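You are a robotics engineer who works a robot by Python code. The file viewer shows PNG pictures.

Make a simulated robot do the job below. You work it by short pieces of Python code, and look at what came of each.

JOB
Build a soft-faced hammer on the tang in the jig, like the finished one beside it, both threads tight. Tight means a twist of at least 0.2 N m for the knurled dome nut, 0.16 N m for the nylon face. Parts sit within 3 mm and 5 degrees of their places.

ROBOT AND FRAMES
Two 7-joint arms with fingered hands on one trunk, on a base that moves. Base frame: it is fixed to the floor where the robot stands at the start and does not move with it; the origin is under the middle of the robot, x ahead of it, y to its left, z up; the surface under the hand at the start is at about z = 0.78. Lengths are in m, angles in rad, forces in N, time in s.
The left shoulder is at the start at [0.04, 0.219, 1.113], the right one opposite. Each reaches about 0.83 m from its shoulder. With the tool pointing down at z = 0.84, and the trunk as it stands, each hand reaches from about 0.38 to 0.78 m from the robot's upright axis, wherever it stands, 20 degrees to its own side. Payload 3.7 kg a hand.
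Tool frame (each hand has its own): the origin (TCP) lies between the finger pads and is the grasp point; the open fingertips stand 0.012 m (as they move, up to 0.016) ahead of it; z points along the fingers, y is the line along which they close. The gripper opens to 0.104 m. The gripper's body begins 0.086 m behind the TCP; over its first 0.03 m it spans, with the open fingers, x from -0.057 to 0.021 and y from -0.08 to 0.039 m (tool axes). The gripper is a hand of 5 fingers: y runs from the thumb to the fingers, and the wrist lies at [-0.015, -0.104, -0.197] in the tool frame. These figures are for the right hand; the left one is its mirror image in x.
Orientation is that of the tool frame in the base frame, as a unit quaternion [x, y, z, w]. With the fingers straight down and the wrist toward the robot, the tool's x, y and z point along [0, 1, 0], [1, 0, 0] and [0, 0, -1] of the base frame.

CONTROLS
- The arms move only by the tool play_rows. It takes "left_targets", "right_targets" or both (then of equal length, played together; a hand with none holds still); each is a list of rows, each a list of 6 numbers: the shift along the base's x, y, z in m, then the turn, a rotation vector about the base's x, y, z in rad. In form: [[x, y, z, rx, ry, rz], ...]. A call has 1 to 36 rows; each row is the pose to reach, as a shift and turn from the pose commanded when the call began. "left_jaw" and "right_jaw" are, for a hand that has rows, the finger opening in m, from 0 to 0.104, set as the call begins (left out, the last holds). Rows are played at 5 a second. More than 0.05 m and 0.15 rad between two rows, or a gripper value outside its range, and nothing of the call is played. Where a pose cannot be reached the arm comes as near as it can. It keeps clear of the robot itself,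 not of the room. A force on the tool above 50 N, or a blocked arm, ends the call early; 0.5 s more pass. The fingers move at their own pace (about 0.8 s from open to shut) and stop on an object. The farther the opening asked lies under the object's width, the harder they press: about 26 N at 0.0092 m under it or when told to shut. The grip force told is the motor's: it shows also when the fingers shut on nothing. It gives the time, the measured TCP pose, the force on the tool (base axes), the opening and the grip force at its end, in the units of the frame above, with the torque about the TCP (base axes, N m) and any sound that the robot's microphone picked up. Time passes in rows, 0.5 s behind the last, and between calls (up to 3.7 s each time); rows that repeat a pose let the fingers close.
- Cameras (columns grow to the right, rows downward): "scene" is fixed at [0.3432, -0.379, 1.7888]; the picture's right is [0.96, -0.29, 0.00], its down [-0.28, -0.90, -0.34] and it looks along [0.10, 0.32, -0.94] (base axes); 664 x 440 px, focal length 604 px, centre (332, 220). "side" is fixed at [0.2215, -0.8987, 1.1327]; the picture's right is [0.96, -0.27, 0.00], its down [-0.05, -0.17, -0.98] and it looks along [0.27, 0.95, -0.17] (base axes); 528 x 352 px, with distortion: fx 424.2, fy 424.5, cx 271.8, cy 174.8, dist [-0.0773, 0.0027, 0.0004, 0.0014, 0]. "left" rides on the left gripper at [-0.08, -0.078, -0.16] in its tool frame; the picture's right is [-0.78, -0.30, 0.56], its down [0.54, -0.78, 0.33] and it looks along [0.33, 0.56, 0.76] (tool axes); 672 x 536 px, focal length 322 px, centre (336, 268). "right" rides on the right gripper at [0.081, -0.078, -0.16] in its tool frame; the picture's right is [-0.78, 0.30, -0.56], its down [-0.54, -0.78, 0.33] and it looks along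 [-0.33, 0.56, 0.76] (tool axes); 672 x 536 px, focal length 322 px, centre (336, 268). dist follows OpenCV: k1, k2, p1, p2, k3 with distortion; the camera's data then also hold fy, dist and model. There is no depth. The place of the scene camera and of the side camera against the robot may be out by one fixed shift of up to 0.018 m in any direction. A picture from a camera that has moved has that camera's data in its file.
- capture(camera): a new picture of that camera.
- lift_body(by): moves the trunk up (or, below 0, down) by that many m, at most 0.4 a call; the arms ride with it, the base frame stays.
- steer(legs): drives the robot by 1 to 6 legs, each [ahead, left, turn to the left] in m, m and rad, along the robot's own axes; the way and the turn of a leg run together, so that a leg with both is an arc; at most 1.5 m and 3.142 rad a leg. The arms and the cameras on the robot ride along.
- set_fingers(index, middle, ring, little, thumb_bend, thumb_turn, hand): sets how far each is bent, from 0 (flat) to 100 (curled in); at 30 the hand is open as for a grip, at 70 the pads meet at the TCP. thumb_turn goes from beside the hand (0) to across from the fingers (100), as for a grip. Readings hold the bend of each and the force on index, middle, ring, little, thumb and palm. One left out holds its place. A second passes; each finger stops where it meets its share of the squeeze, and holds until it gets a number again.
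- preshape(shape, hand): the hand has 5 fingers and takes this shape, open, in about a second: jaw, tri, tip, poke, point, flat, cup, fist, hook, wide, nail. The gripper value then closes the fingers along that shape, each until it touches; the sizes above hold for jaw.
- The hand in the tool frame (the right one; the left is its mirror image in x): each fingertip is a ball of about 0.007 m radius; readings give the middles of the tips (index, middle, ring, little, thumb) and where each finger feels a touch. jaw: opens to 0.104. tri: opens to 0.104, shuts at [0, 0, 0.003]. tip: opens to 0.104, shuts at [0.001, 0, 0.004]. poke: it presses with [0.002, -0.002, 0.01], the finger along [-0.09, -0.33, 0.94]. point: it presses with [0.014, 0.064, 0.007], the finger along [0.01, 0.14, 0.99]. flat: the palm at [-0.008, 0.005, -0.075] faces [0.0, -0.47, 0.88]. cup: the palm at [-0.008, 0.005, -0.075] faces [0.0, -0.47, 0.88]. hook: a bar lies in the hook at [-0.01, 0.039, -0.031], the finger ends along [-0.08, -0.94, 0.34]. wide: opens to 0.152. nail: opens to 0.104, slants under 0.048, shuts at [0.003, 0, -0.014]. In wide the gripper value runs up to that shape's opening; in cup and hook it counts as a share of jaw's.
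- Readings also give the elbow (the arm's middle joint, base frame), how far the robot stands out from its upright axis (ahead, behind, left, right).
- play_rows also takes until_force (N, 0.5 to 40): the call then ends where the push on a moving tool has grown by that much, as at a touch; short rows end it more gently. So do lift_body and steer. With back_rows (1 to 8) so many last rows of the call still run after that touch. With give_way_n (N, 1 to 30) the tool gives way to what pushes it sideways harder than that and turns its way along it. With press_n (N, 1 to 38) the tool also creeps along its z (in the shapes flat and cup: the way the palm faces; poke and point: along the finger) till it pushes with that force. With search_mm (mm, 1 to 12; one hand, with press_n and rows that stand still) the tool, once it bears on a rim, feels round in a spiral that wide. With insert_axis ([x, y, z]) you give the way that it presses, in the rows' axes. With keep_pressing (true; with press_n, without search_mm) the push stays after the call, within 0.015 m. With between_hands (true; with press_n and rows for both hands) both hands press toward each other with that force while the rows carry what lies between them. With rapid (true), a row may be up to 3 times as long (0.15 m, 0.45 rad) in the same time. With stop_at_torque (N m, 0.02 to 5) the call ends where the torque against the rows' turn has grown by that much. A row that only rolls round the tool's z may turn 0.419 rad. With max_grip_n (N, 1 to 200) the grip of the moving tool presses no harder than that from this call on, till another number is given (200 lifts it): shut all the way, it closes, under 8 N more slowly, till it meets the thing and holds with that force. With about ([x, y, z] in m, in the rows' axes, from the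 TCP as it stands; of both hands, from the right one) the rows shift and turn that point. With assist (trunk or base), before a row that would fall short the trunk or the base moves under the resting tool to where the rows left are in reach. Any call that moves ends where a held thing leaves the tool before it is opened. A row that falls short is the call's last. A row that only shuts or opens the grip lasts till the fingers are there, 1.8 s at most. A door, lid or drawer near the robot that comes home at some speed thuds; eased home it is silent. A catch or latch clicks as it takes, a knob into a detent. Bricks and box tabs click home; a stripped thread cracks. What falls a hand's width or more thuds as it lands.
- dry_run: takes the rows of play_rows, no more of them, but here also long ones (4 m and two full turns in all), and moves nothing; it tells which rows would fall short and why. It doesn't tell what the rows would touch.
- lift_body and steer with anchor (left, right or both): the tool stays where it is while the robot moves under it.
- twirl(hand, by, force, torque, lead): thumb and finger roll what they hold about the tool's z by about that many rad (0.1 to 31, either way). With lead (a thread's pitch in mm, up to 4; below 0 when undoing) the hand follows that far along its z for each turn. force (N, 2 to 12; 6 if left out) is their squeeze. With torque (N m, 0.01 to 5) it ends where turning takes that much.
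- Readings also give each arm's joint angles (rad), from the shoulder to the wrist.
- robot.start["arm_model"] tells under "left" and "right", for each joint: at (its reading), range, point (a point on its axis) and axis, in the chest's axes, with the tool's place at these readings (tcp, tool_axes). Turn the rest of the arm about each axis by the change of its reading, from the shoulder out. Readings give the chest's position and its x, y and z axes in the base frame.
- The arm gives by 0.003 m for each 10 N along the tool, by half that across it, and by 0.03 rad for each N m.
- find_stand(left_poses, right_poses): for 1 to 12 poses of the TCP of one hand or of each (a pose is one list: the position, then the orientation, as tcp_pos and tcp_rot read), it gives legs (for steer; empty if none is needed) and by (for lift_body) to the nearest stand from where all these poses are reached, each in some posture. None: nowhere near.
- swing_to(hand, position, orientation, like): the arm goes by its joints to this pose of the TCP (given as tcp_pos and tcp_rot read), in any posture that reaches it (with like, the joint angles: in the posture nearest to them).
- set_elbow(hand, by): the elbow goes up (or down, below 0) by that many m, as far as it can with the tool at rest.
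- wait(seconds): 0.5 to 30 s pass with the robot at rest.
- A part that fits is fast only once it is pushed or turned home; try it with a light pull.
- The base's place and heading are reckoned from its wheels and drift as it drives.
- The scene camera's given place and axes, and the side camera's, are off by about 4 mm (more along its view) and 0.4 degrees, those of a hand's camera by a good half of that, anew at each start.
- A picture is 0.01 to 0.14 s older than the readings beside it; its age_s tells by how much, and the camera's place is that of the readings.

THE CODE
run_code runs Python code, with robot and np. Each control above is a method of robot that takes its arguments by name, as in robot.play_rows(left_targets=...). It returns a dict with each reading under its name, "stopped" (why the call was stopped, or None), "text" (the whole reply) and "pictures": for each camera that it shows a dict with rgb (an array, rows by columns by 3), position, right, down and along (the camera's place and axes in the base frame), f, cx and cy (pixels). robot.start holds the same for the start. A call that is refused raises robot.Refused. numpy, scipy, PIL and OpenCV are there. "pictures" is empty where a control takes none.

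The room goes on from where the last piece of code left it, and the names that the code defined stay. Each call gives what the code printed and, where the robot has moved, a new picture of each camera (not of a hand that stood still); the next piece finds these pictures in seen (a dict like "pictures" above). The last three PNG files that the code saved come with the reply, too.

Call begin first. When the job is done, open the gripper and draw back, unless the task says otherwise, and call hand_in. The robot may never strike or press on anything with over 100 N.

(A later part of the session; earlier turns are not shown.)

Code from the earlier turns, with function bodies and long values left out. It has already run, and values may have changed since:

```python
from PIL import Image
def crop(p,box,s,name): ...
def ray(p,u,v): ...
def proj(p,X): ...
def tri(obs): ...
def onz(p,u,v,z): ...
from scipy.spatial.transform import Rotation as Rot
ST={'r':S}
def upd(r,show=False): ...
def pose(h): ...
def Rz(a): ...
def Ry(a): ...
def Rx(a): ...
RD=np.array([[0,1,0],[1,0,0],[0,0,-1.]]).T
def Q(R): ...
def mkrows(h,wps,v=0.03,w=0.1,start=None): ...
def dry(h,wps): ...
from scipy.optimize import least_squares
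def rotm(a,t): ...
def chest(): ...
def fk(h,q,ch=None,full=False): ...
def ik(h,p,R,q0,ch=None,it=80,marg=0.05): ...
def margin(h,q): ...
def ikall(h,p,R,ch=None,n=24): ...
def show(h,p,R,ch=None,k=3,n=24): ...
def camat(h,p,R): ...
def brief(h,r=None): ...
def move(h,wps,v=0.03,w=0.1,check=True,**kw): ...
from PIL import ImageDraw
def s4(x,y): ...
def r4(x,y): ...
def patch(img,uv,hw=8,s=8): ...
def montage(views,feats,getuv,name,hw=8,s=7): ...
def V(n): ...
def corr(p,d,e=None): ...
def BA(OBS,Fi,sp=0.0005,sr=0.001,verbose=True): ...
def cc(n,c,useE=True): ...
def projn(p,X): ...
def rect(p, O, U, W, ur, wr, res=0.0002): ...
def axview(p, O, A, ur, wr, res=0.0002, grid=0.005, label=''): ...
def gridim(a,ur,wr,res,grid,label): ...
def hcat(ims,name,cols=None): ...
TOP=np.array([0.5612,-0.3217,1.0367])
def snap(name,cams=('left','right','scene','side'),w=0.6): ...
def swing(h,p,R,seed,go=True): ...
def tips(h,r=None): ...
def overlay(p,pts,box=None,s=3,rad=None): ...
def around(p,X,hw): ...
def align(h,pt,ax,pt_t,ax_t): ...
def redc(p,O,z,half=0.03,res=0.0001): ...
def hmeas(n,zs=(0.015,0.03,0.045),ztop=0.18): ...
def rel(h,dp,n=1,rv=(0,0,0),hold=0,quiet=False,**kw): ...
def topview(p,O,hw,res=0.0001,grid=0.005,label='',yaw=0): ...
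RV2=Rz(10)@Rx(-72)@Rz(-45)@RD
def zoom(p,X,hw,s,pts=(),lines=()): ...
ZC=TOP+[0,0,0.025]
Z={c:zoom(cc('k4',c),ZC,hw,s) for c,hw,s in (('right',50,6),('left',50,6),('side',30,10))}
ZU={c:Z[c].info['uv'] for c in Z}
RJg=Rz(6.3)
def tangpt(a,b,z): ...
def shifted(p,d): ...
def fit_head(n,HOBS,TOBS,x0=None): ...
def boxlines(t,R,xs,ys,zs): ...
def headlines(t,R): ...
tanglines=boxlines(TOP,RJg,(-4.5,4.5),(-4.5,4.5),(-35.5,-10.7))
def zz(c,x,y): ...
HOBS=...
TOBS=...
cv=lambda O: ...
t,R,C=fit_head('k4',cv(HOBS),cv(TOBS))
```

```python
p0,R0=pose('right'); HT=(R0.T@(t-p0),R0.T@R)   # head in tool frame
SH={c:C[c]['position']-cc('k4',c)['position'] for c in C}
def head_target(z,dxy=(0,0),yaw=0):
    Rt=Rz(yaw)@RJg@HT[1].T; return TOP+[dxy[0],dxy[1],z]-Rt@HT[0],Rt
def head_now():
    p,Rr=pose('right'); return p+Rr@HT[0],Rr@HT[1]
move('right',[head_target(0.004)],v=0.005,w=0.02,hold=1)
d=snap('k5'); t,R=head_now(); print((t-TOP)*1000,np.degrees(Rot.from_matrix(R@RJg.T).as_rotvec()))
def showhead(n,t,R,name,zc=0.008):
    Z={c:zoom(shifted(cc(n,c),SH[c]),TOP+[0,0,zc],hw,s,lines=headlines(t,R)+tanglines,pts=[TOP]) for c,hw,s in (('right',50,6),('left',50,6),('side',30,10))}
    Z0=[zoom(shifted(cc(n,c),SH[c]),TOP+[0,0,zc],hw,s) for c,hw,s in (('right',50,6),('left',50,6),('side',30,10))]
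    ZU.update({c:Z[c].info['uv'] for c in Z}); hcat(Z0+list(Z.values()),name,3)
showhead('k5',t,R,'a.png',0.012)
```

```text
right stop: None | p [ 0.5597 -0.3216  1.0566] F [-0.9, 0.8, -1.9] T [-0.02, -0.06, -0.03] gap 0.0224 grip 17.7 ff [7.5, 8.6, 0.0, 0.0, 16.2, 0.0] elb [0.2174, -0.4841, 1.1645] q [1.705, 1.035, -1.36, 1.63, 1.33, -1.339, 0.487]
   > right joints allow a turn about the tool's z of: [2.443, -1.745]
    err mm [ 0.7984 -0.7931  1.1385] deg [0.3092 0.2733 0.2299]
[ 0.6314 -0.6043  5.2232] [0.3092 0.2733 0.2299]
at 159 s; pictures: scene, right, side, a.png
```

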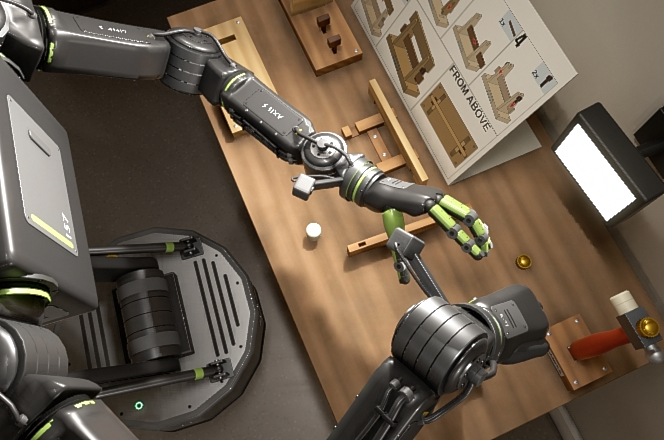

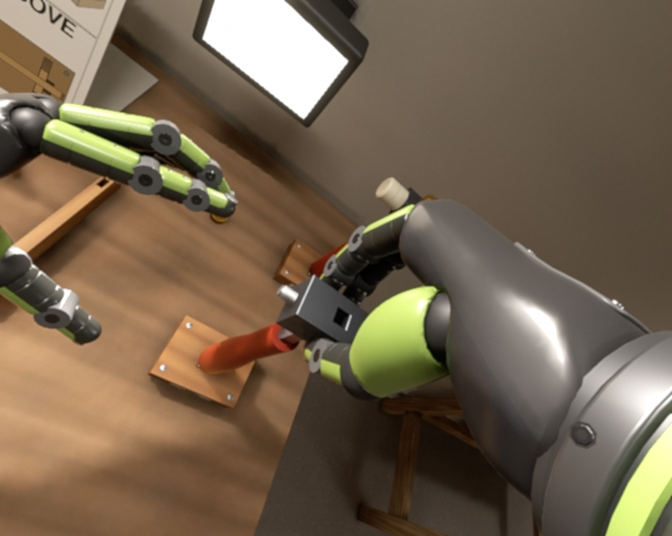

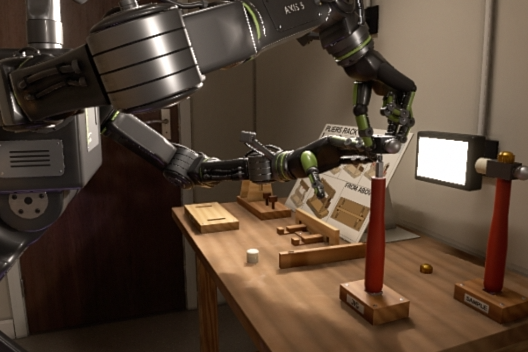

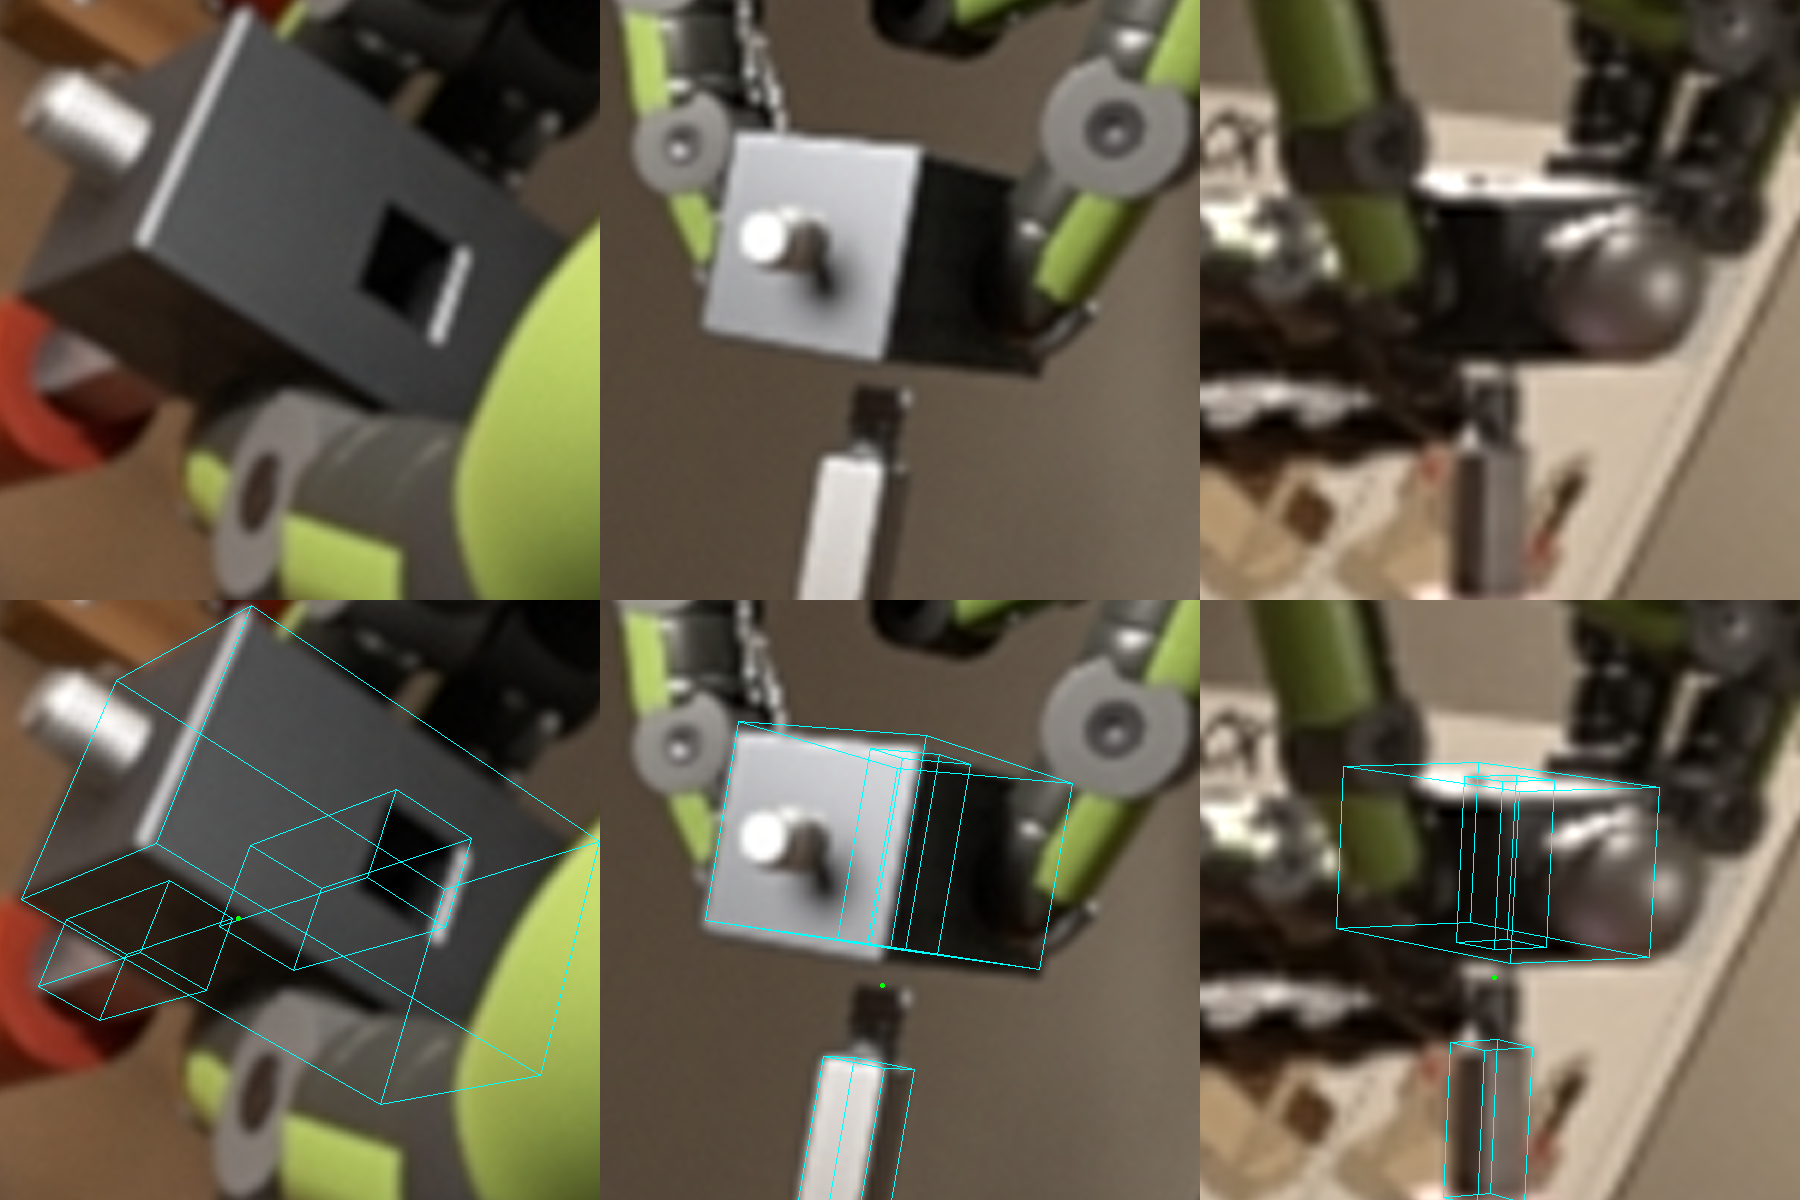

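```python
HOBS={'right':[((13,26,26),(243,5)),((-13,26,26),(143,243)),((-13,26,0),(16,297)),((4.9,4.9,26),(389,203)),((-4.9,4.9,26),(358,289)),((4.9,-4.9,26),(465,250)),((-4.9,-4.9,26),(436,342))],
'left':[((13,26,26),(738,131)),((-13,26,26),(922,148)),((13,26,0),(703,327)),((-13,26,0),(883,360)),((-13,-20,0),(1038,377))],
'side':[((-13,-20,0),(1505,365))]}
TOBS={'right':[((-4.5,4.5,-35.5),(36,380))],'left':[((4.5,4.5,-10.7),(821,456)),((-4.5,4.5,-10.7),(882,462)),((0,0,0),(882,386))],'side':[((0,0,0),(1495,378))]}
t,R,C=fit_head('k5',cv(HOBS),cv(TOBS))
p0,R0=pose('right'); HT=(R0.T@(t-p0),R0.T@R); print(HT)
SH={c:C[c]['position']-cc('k5',c)['position'] for c in C}
showhead('k5',t,R,'a.png',0.012)
```

```text
off mm [ 0.2177 -1.2036  4.2444] rot deg [-0.3363 -1.1048 -1.6286] sd [0.3344 0.4255 0.325 ] [0.4196 0.4531 0.4386] rms px 0.3987389360790674 shifts [-0.5249 -0.8539  0.9512 -2.3472  1.2773 -3.2072  0.1957 -0.2727 -1.3553]
(array([-0.0011,  0.0017,  0.0158]), array([[-0.0238,  0.9994, -0.0243],
       [ 0.9995,  0.0232, -0.0216],
       [-0.021 , -0.0248, -0.9995]]))
at 159 s; pictures: a.png
```

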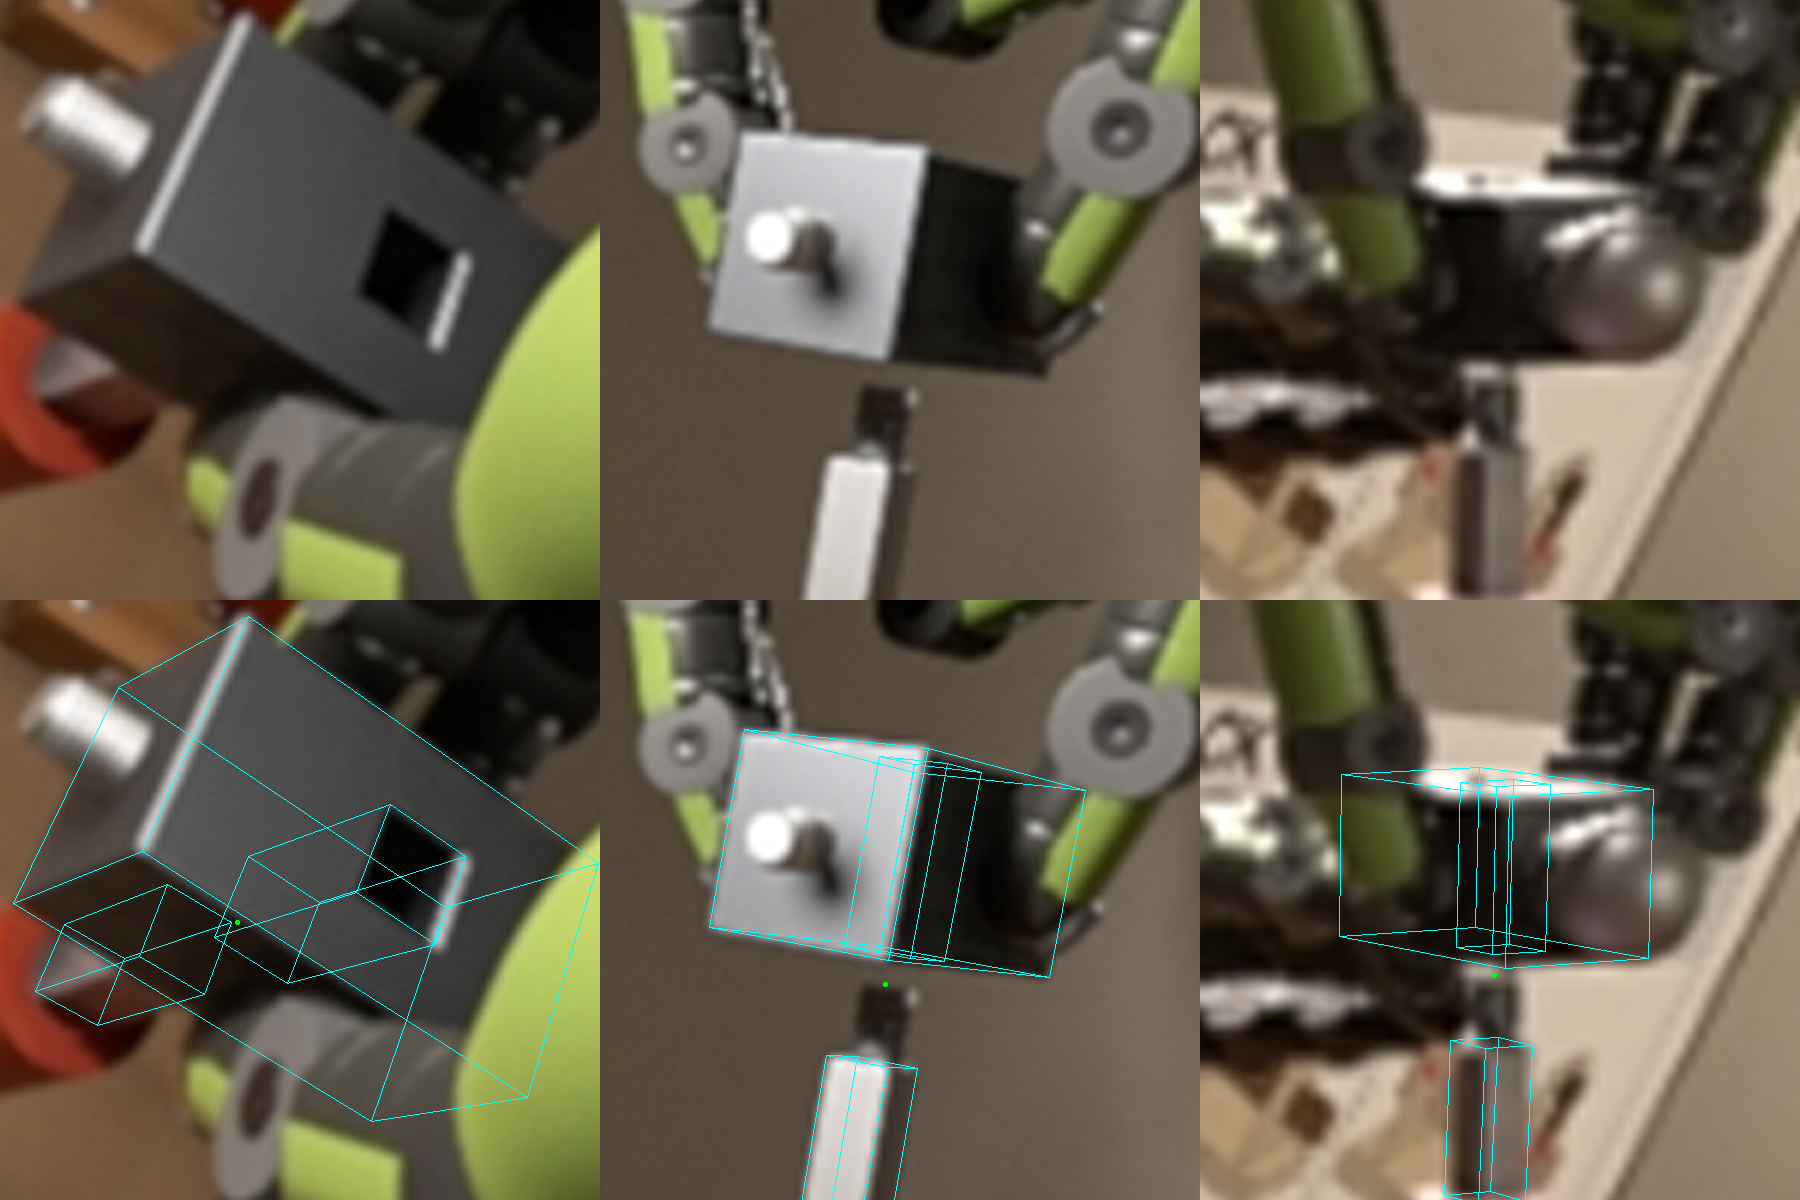

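```python
move('right',[head_target(0.003)],v=0.003,w=0.02,hold=1)
t,R=head_now(); print((t-TOP)*1000,np.degrees(Rot.from_matrix(R@RJg.T).as_rotvec()))
e=TOP-t
if np.linalg.norm(e[:2])>0.0005:
    rel('right',[e[0],e[1],0],1,hold=1); t,R=head_now(); print((t-TOP)*1000)
rel('right',[0,0,-0.0105],7,until_force=3)
d=snap('k6'); t,R=head_now(); print((t-TOP)*1000,np.degrees(Rot.from_matrix(R@RJg.T).as_rotvec()),ST['r']['right_mean force'])
showhead('k6',t,R,'a.png',0.003)
```

```text
right stop: None | p [ 0.5617 -0.3199  1.0551] F [0.3, -1.2, -3.1] T [0.0, 0.01, -0.01] gap 0.0221 grip 18.3 ff [7.1, 8.2, 0.0, 0.0, 15.5, 0.1] elb [0.219, -0.4787, 1.1663] q [1.705, 1.019, -1.358, 1.602, 1.351, -1.347, 0.45]
   > right joints allow a turn about the tool's z of: [2.269, -1.571]
    err mm [ 2.0514  0.5369 -0.396 ] deg [-0.3238  0.1318 -0.2652]
[2.009  0.4406 2.6079] [-0.3238  0.1318 -0.2652]
right stop: None | p [ 0.5586 -0.3202  1.0555] F [-0.2, 0.0, -3.6] T [0.01, -0.01, -0.01] gap 0.0222 grip 18.2 ff [7.0, 8.3, 0.0, 0.1, 15.3, 0.1] elb [0.2187, -0.4782, 1.1633] q [1.705, 1.026, -1.354, 1.611, 1.353, -1.349, 0.452]
   > right joints allow a turn about the tool's z of: [2.443, -1.571]
[-1.0463  0.1435  3.012 ]
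right stop: None | p [ 0.5593 -0.3196  1.0461] F [-0.3, -0.1, -2.8] T [0.03, -0.03, -0.01] gap 0.0222 grip 18.1 ff [6.8, 8.3, 0.0, 0.1, 15.1, 0.1] elb [0.2186, -0.4804, 1.1599] q [1.684, 1.033, -1.36, 1.623, 1.34, -1.328, 0.459]
   > right joints allow a turn about the tool's z of: [2.443, -1.745]
[-0.3941  0.6358 -6.2919] [-0.3255  0.1297 -0.4269] [0.29, -0.05, -3.22]
at 162 s; pictures: scene, right, side, a.png
```

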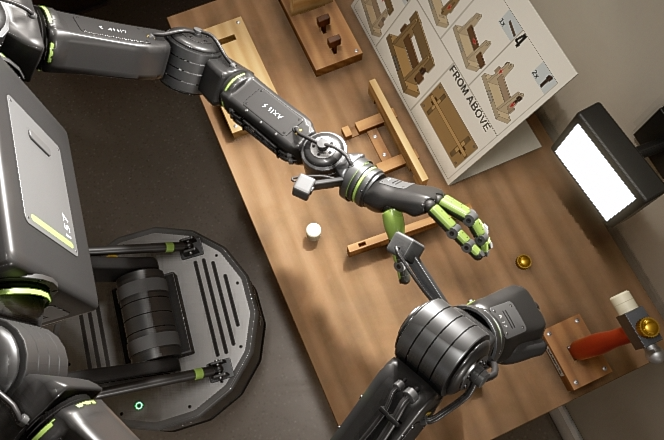

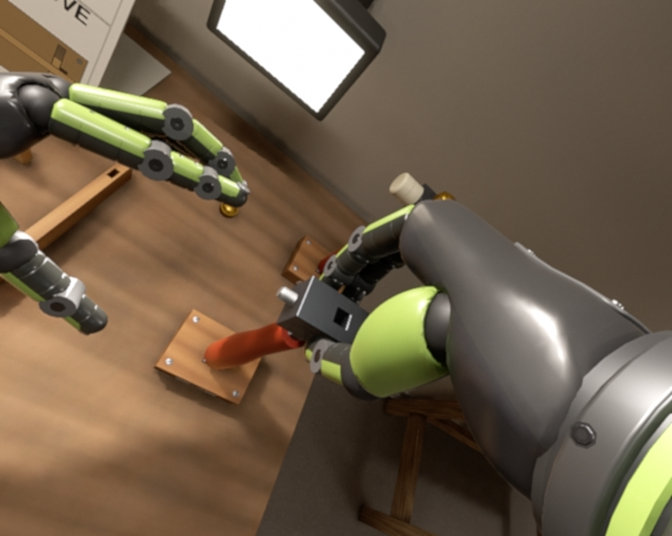

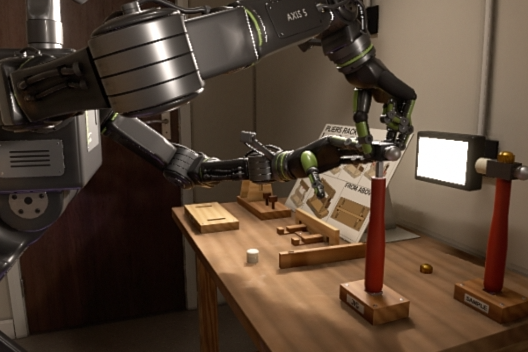

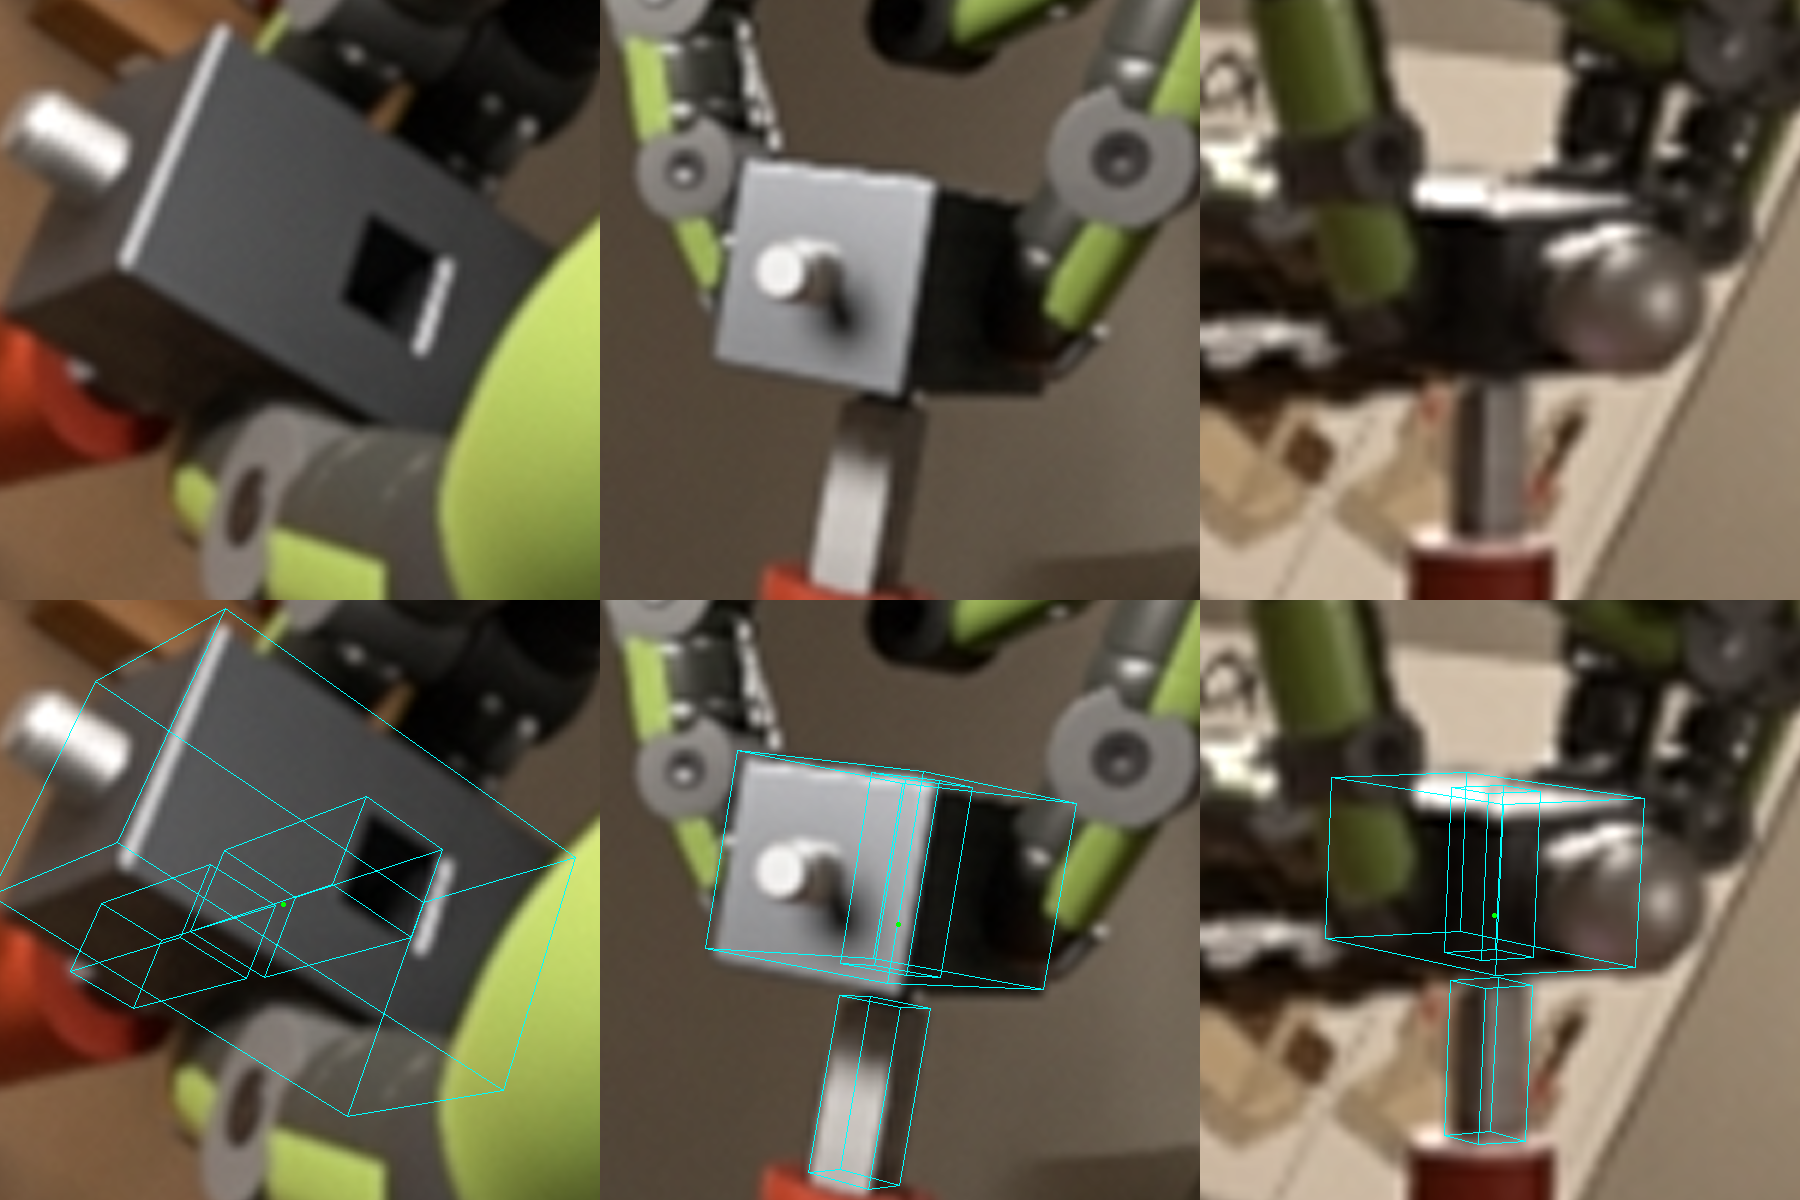

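```python
HOBS={'right':[((13,26,26),(221,28)),((-13,26,26),(126,265)),((-13,26,0),(0,317)),((4.9,4.9,26),(371,213)),((-4.9,4.9,26),(341,299)),((4.9,-4.9,26),(448,259)),((-4.9,-4.9,26),(419,354))],
'left':[((13,26,26),(747,157)),((-13,26,26),(937,182)),((13,26,0),(714,355)),((-13,26,0),(900,395)),((-13,-20,0),(1041,396))],
'side':[((0,-33.5,13),(1627,297))]}
TOBS={'right':[((-4.5,4.5,-35.5),(68,372))],'left':[((4.5,4.5,-10.7),(843,398)),((-4.5,-4.5,-10.7),(926,408))],'side':[((-4.5,-4.5,-35.5),(1481,540))]}
t,R,C=fit_head('k6',cv(HOBS),cv(TOBS))
p0,R0=pose('right'); HT=(R0.T@(t-p0),R0.T@R); print(HT)
SH={c:C[c]['position']-cc('k6',c)['position'] for c in C}
showhead('k6',t,R,'a.png',0.003)
```

```text
off mm [-0.1613 -1.0845 -6.9071] rot deg [-0.4049 -0.4899  1.5169] sd [0.4    0.3943 0.3362] [0.3751 0.4456 0.3968] rms px 0.34877373061555583 shifts [-0.4412 -0.8964  1.2122 -1.9779  0.3985 -3.0233  0.4413 -0.8571 -1.9068]
(array([-0.0028,  0.0017,  0.0165]), array([[ 0.0099,  0.9997, -0.0216],
       [ 0.9994, -0.0106, -0.0322],
       [-0.0325, -0.0213, -0.9992]]))
at 162 s; pictures: a.png
```

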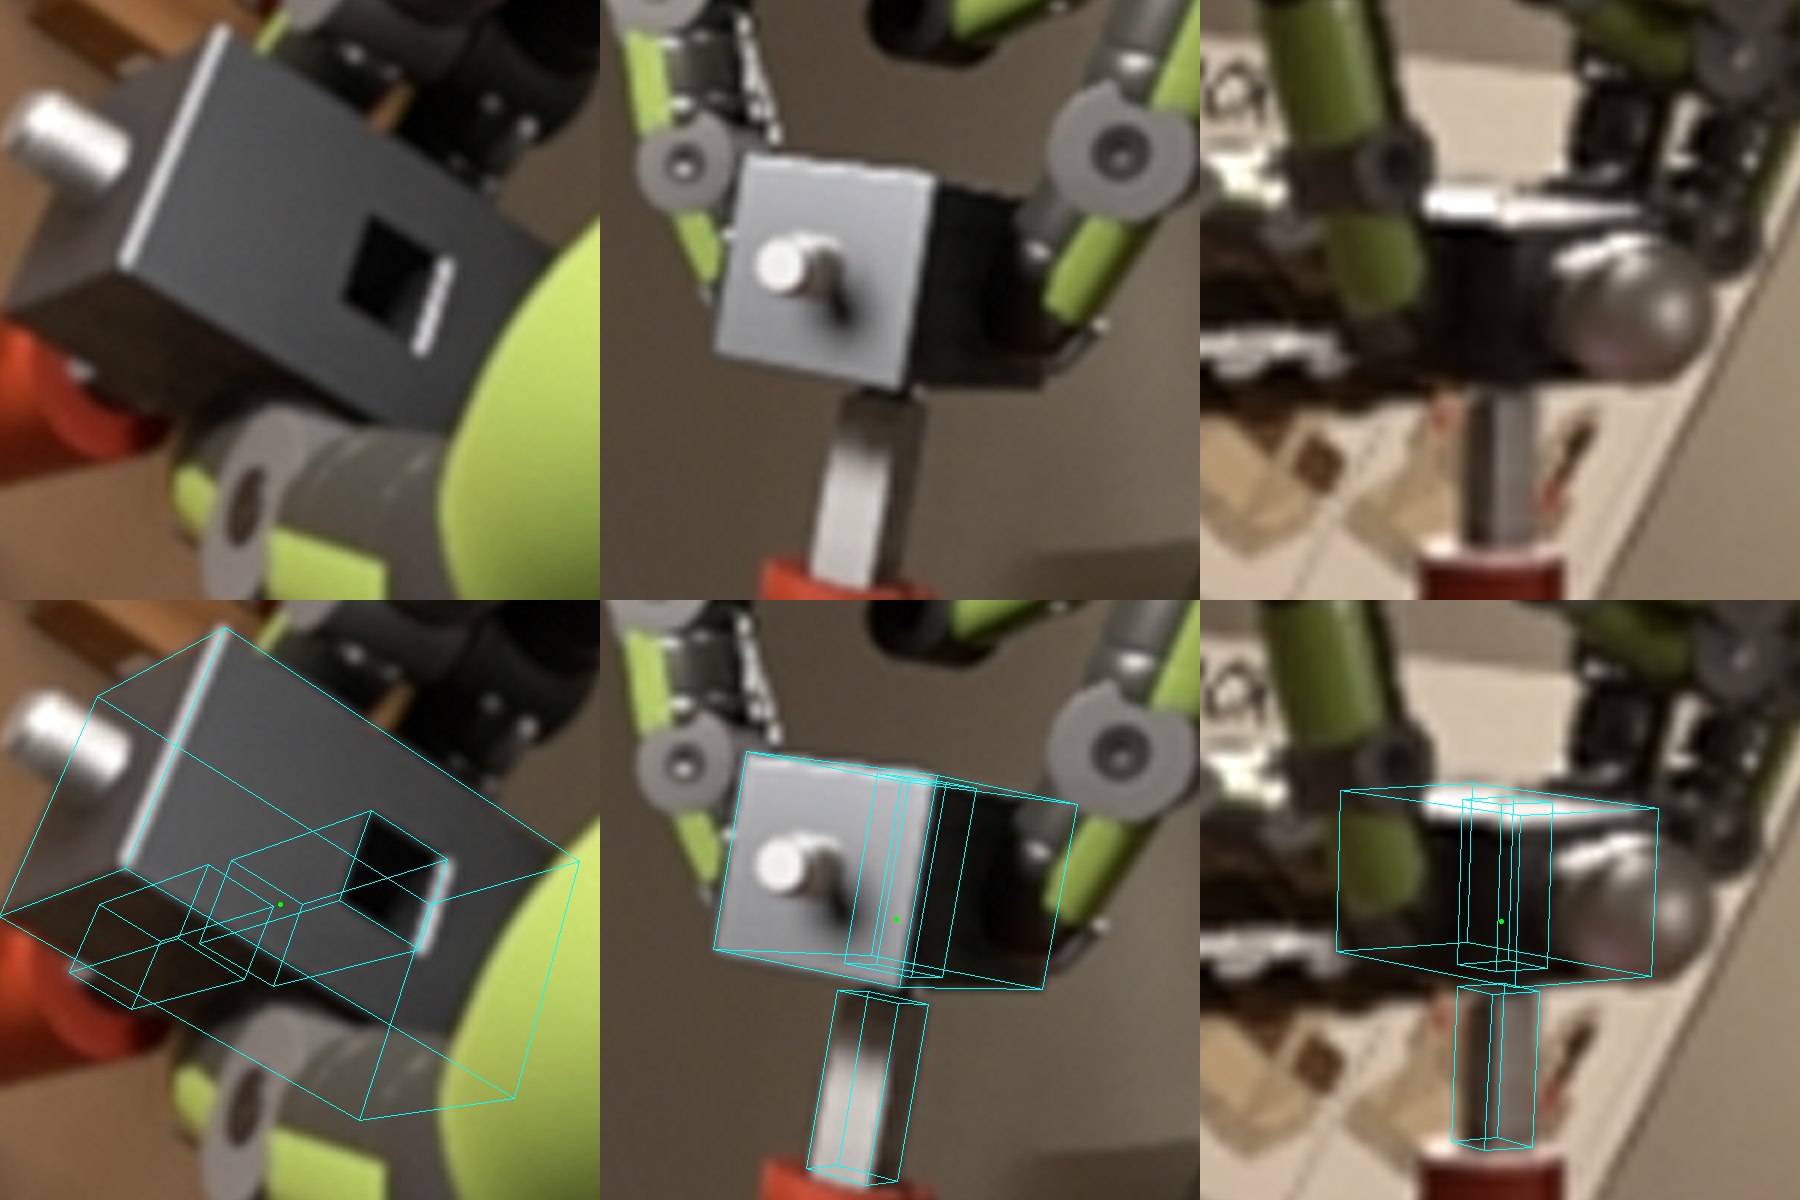

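```python
rel('right',[0.0001,0.0008,0],1,rv=(0,0,-np.radians(1.2)))
r=rel('right',[0,0,-0.014],10,until_force=3)
d=snap('k7'); t,R=head_now(); print((t-TOP)*1000,ST['r']['right_mean force'])
showhead('k7',t,R,'a.png',-0.005)
```

```text
right stop: None | p [ 0.5605 -0.3177  1.0452] F [1.0, -0.1, -3.5] T [-0.01, -0.02, -0.02] gap 0.0222 grip 18.0 ff [6.9, 8.2, 0.1, 0.0, 15.1, 0.0] elb [0.2187, -0.4799, 1.1605] q [1.684, 1.028, -1.361, 1.623, 1.332, -1.333, 0.483]
   > right joints allow a turn about the tool's z of: [2.443, -1.745]
right stop: None | p [ 0.5571 -0.3197  1.0319] F [0.5, 0.2, -3.5] T [0.03, -0.01, 0.03] gap 0.0222 grip 18.1 ff [7.1, 8.1, 0.0, 0.1, 15.2, 0.0] elb [0.2152, -0.4833, 1.1497] q [1.656, 1.042, -1.367, 1.649, 1.314, -1.309, 0.497]
   > right joints allow a turn about the tool's z of: [2.443, -1.745]
[ -2.2916  -1.2947 -21.1084] [-0.11, -0.05, -2.9]
at 166 s; pictures: scene, right, side, a.png
```

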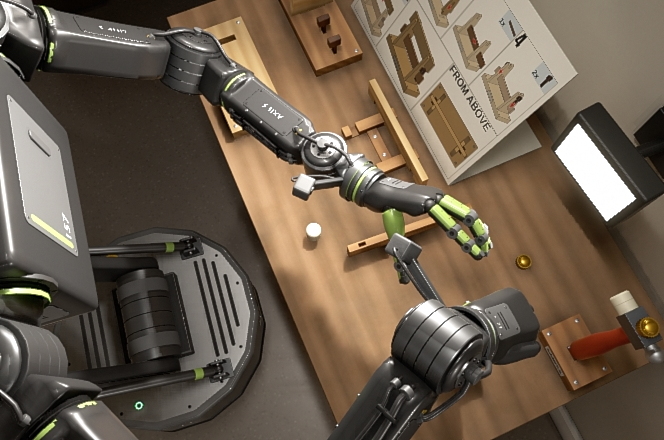

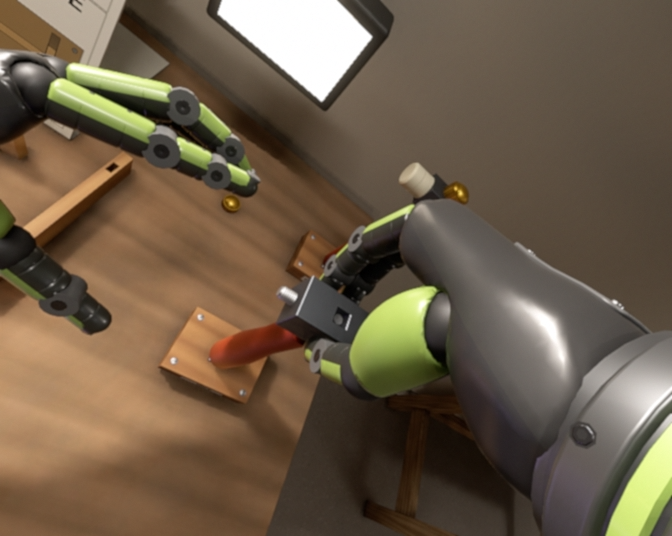

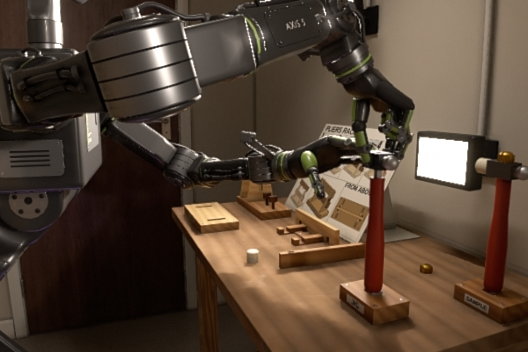

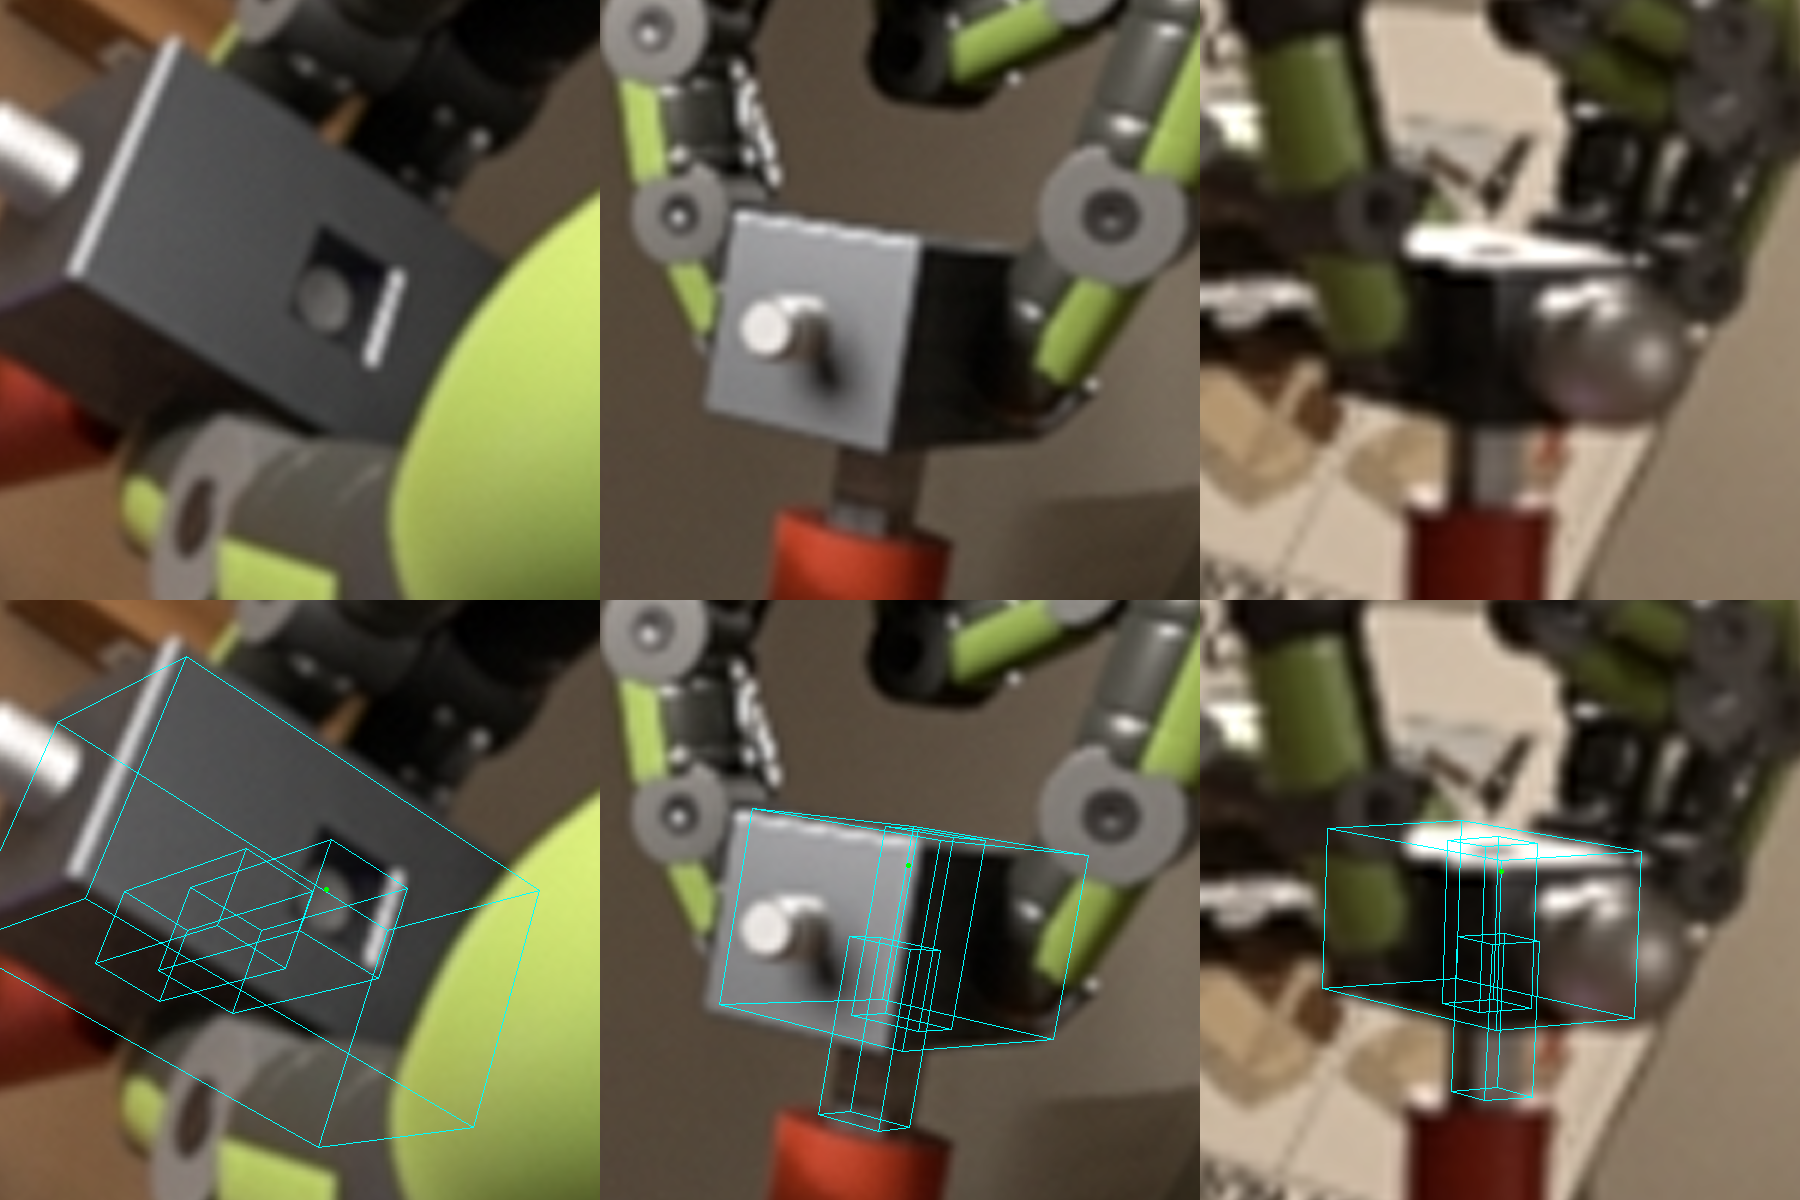

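```python
r=rel('right',[0,0,-0.02],12,until_force=4)
d=snap('k8'); t,R=head_now(); print((t-TOP)*1000,ST['r']['right_mean force'])
if (t-TOP)[2]<-0.033:
    rel('right',[0,0,0],4,right_jaw=0.055)
    rel('right',[0,0,0.07],7)
    d=snap('k9')
    hcat([axview(shifted(cc('k9',c),SH[c]),TOP,[0,0,1],(-0.045,0.045),(-0.05,0.01),0.00015,label=c) for c in ('left','side')]+[topview(cc('k9','right'),TOP+[0,0,-0.0095],(0.045,0.03),0.00015,yaw=6.3)],'a.png')
```

```text
right stop: stopped in row 11 (right hand): the force on the tool changed by as much as was asked; the commanded pose now lies on the row's line, as far along as the tool got | p [ 0.5579 -0.3195  1.017 ] F [-0.2, -0.2, -0.8] T [0.01, -0.02, -0.01] gap 0.0225 grip 18.3 ff [7.8, 7.9, 0.0, 0.0, 15.4, 0.1] elb [0.2126, -0.4862, 1.1478] q [1.625, 1.051, -1.37, 1.658, 1.297, -1.279, 0.504]
   > right joints allow a turn about the tool's z of: [2.443, -1.745]
   > stopped in row 11 (right hand): the force on the tool changed by as much as was asked; the commanded pose now lies on the row's line, as far along as the tool got
[ -1.6836  -0.8894 -36.1086] [0.09, -0.27, -0.82]
right stop: None | p [ 0.5575 -0.3199  1.0166] F [0.7, -0.4, 0.3] T [0.0, -0.02, 0.01] gap 0.056 grip 0.1 ff [0.0, 0.0, 0.0, 0.0, 0.0, 0.0] elb [0.2126, -0.4862, 1.1478] q [1.623, 1.052, -1.37, 1.658, 1.297, -1.279, 0.504]
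   > right joints allow a turn about the tool's z of: [2.443, -1.745]
right stop: None | p [ 0.5584 -0.3192  1.0859] F [0.2, -0.2, 0.3] T [-0.01, -0.03, 0.0] gap 0.056 grip 0.2 ff [0.0, 0.1, 0.0, 0.0, 0.0, 0.1] elb [0.2261, -0.4722, 1.1718] q [1.737, 0.991, -1.302, 1.567, 1.36, -1.431, 0.445]
   > right joints allow a turn about the tool's z of: [2.269, -1.571]
at 174 s; pictures: scene, right, side, a.png
```

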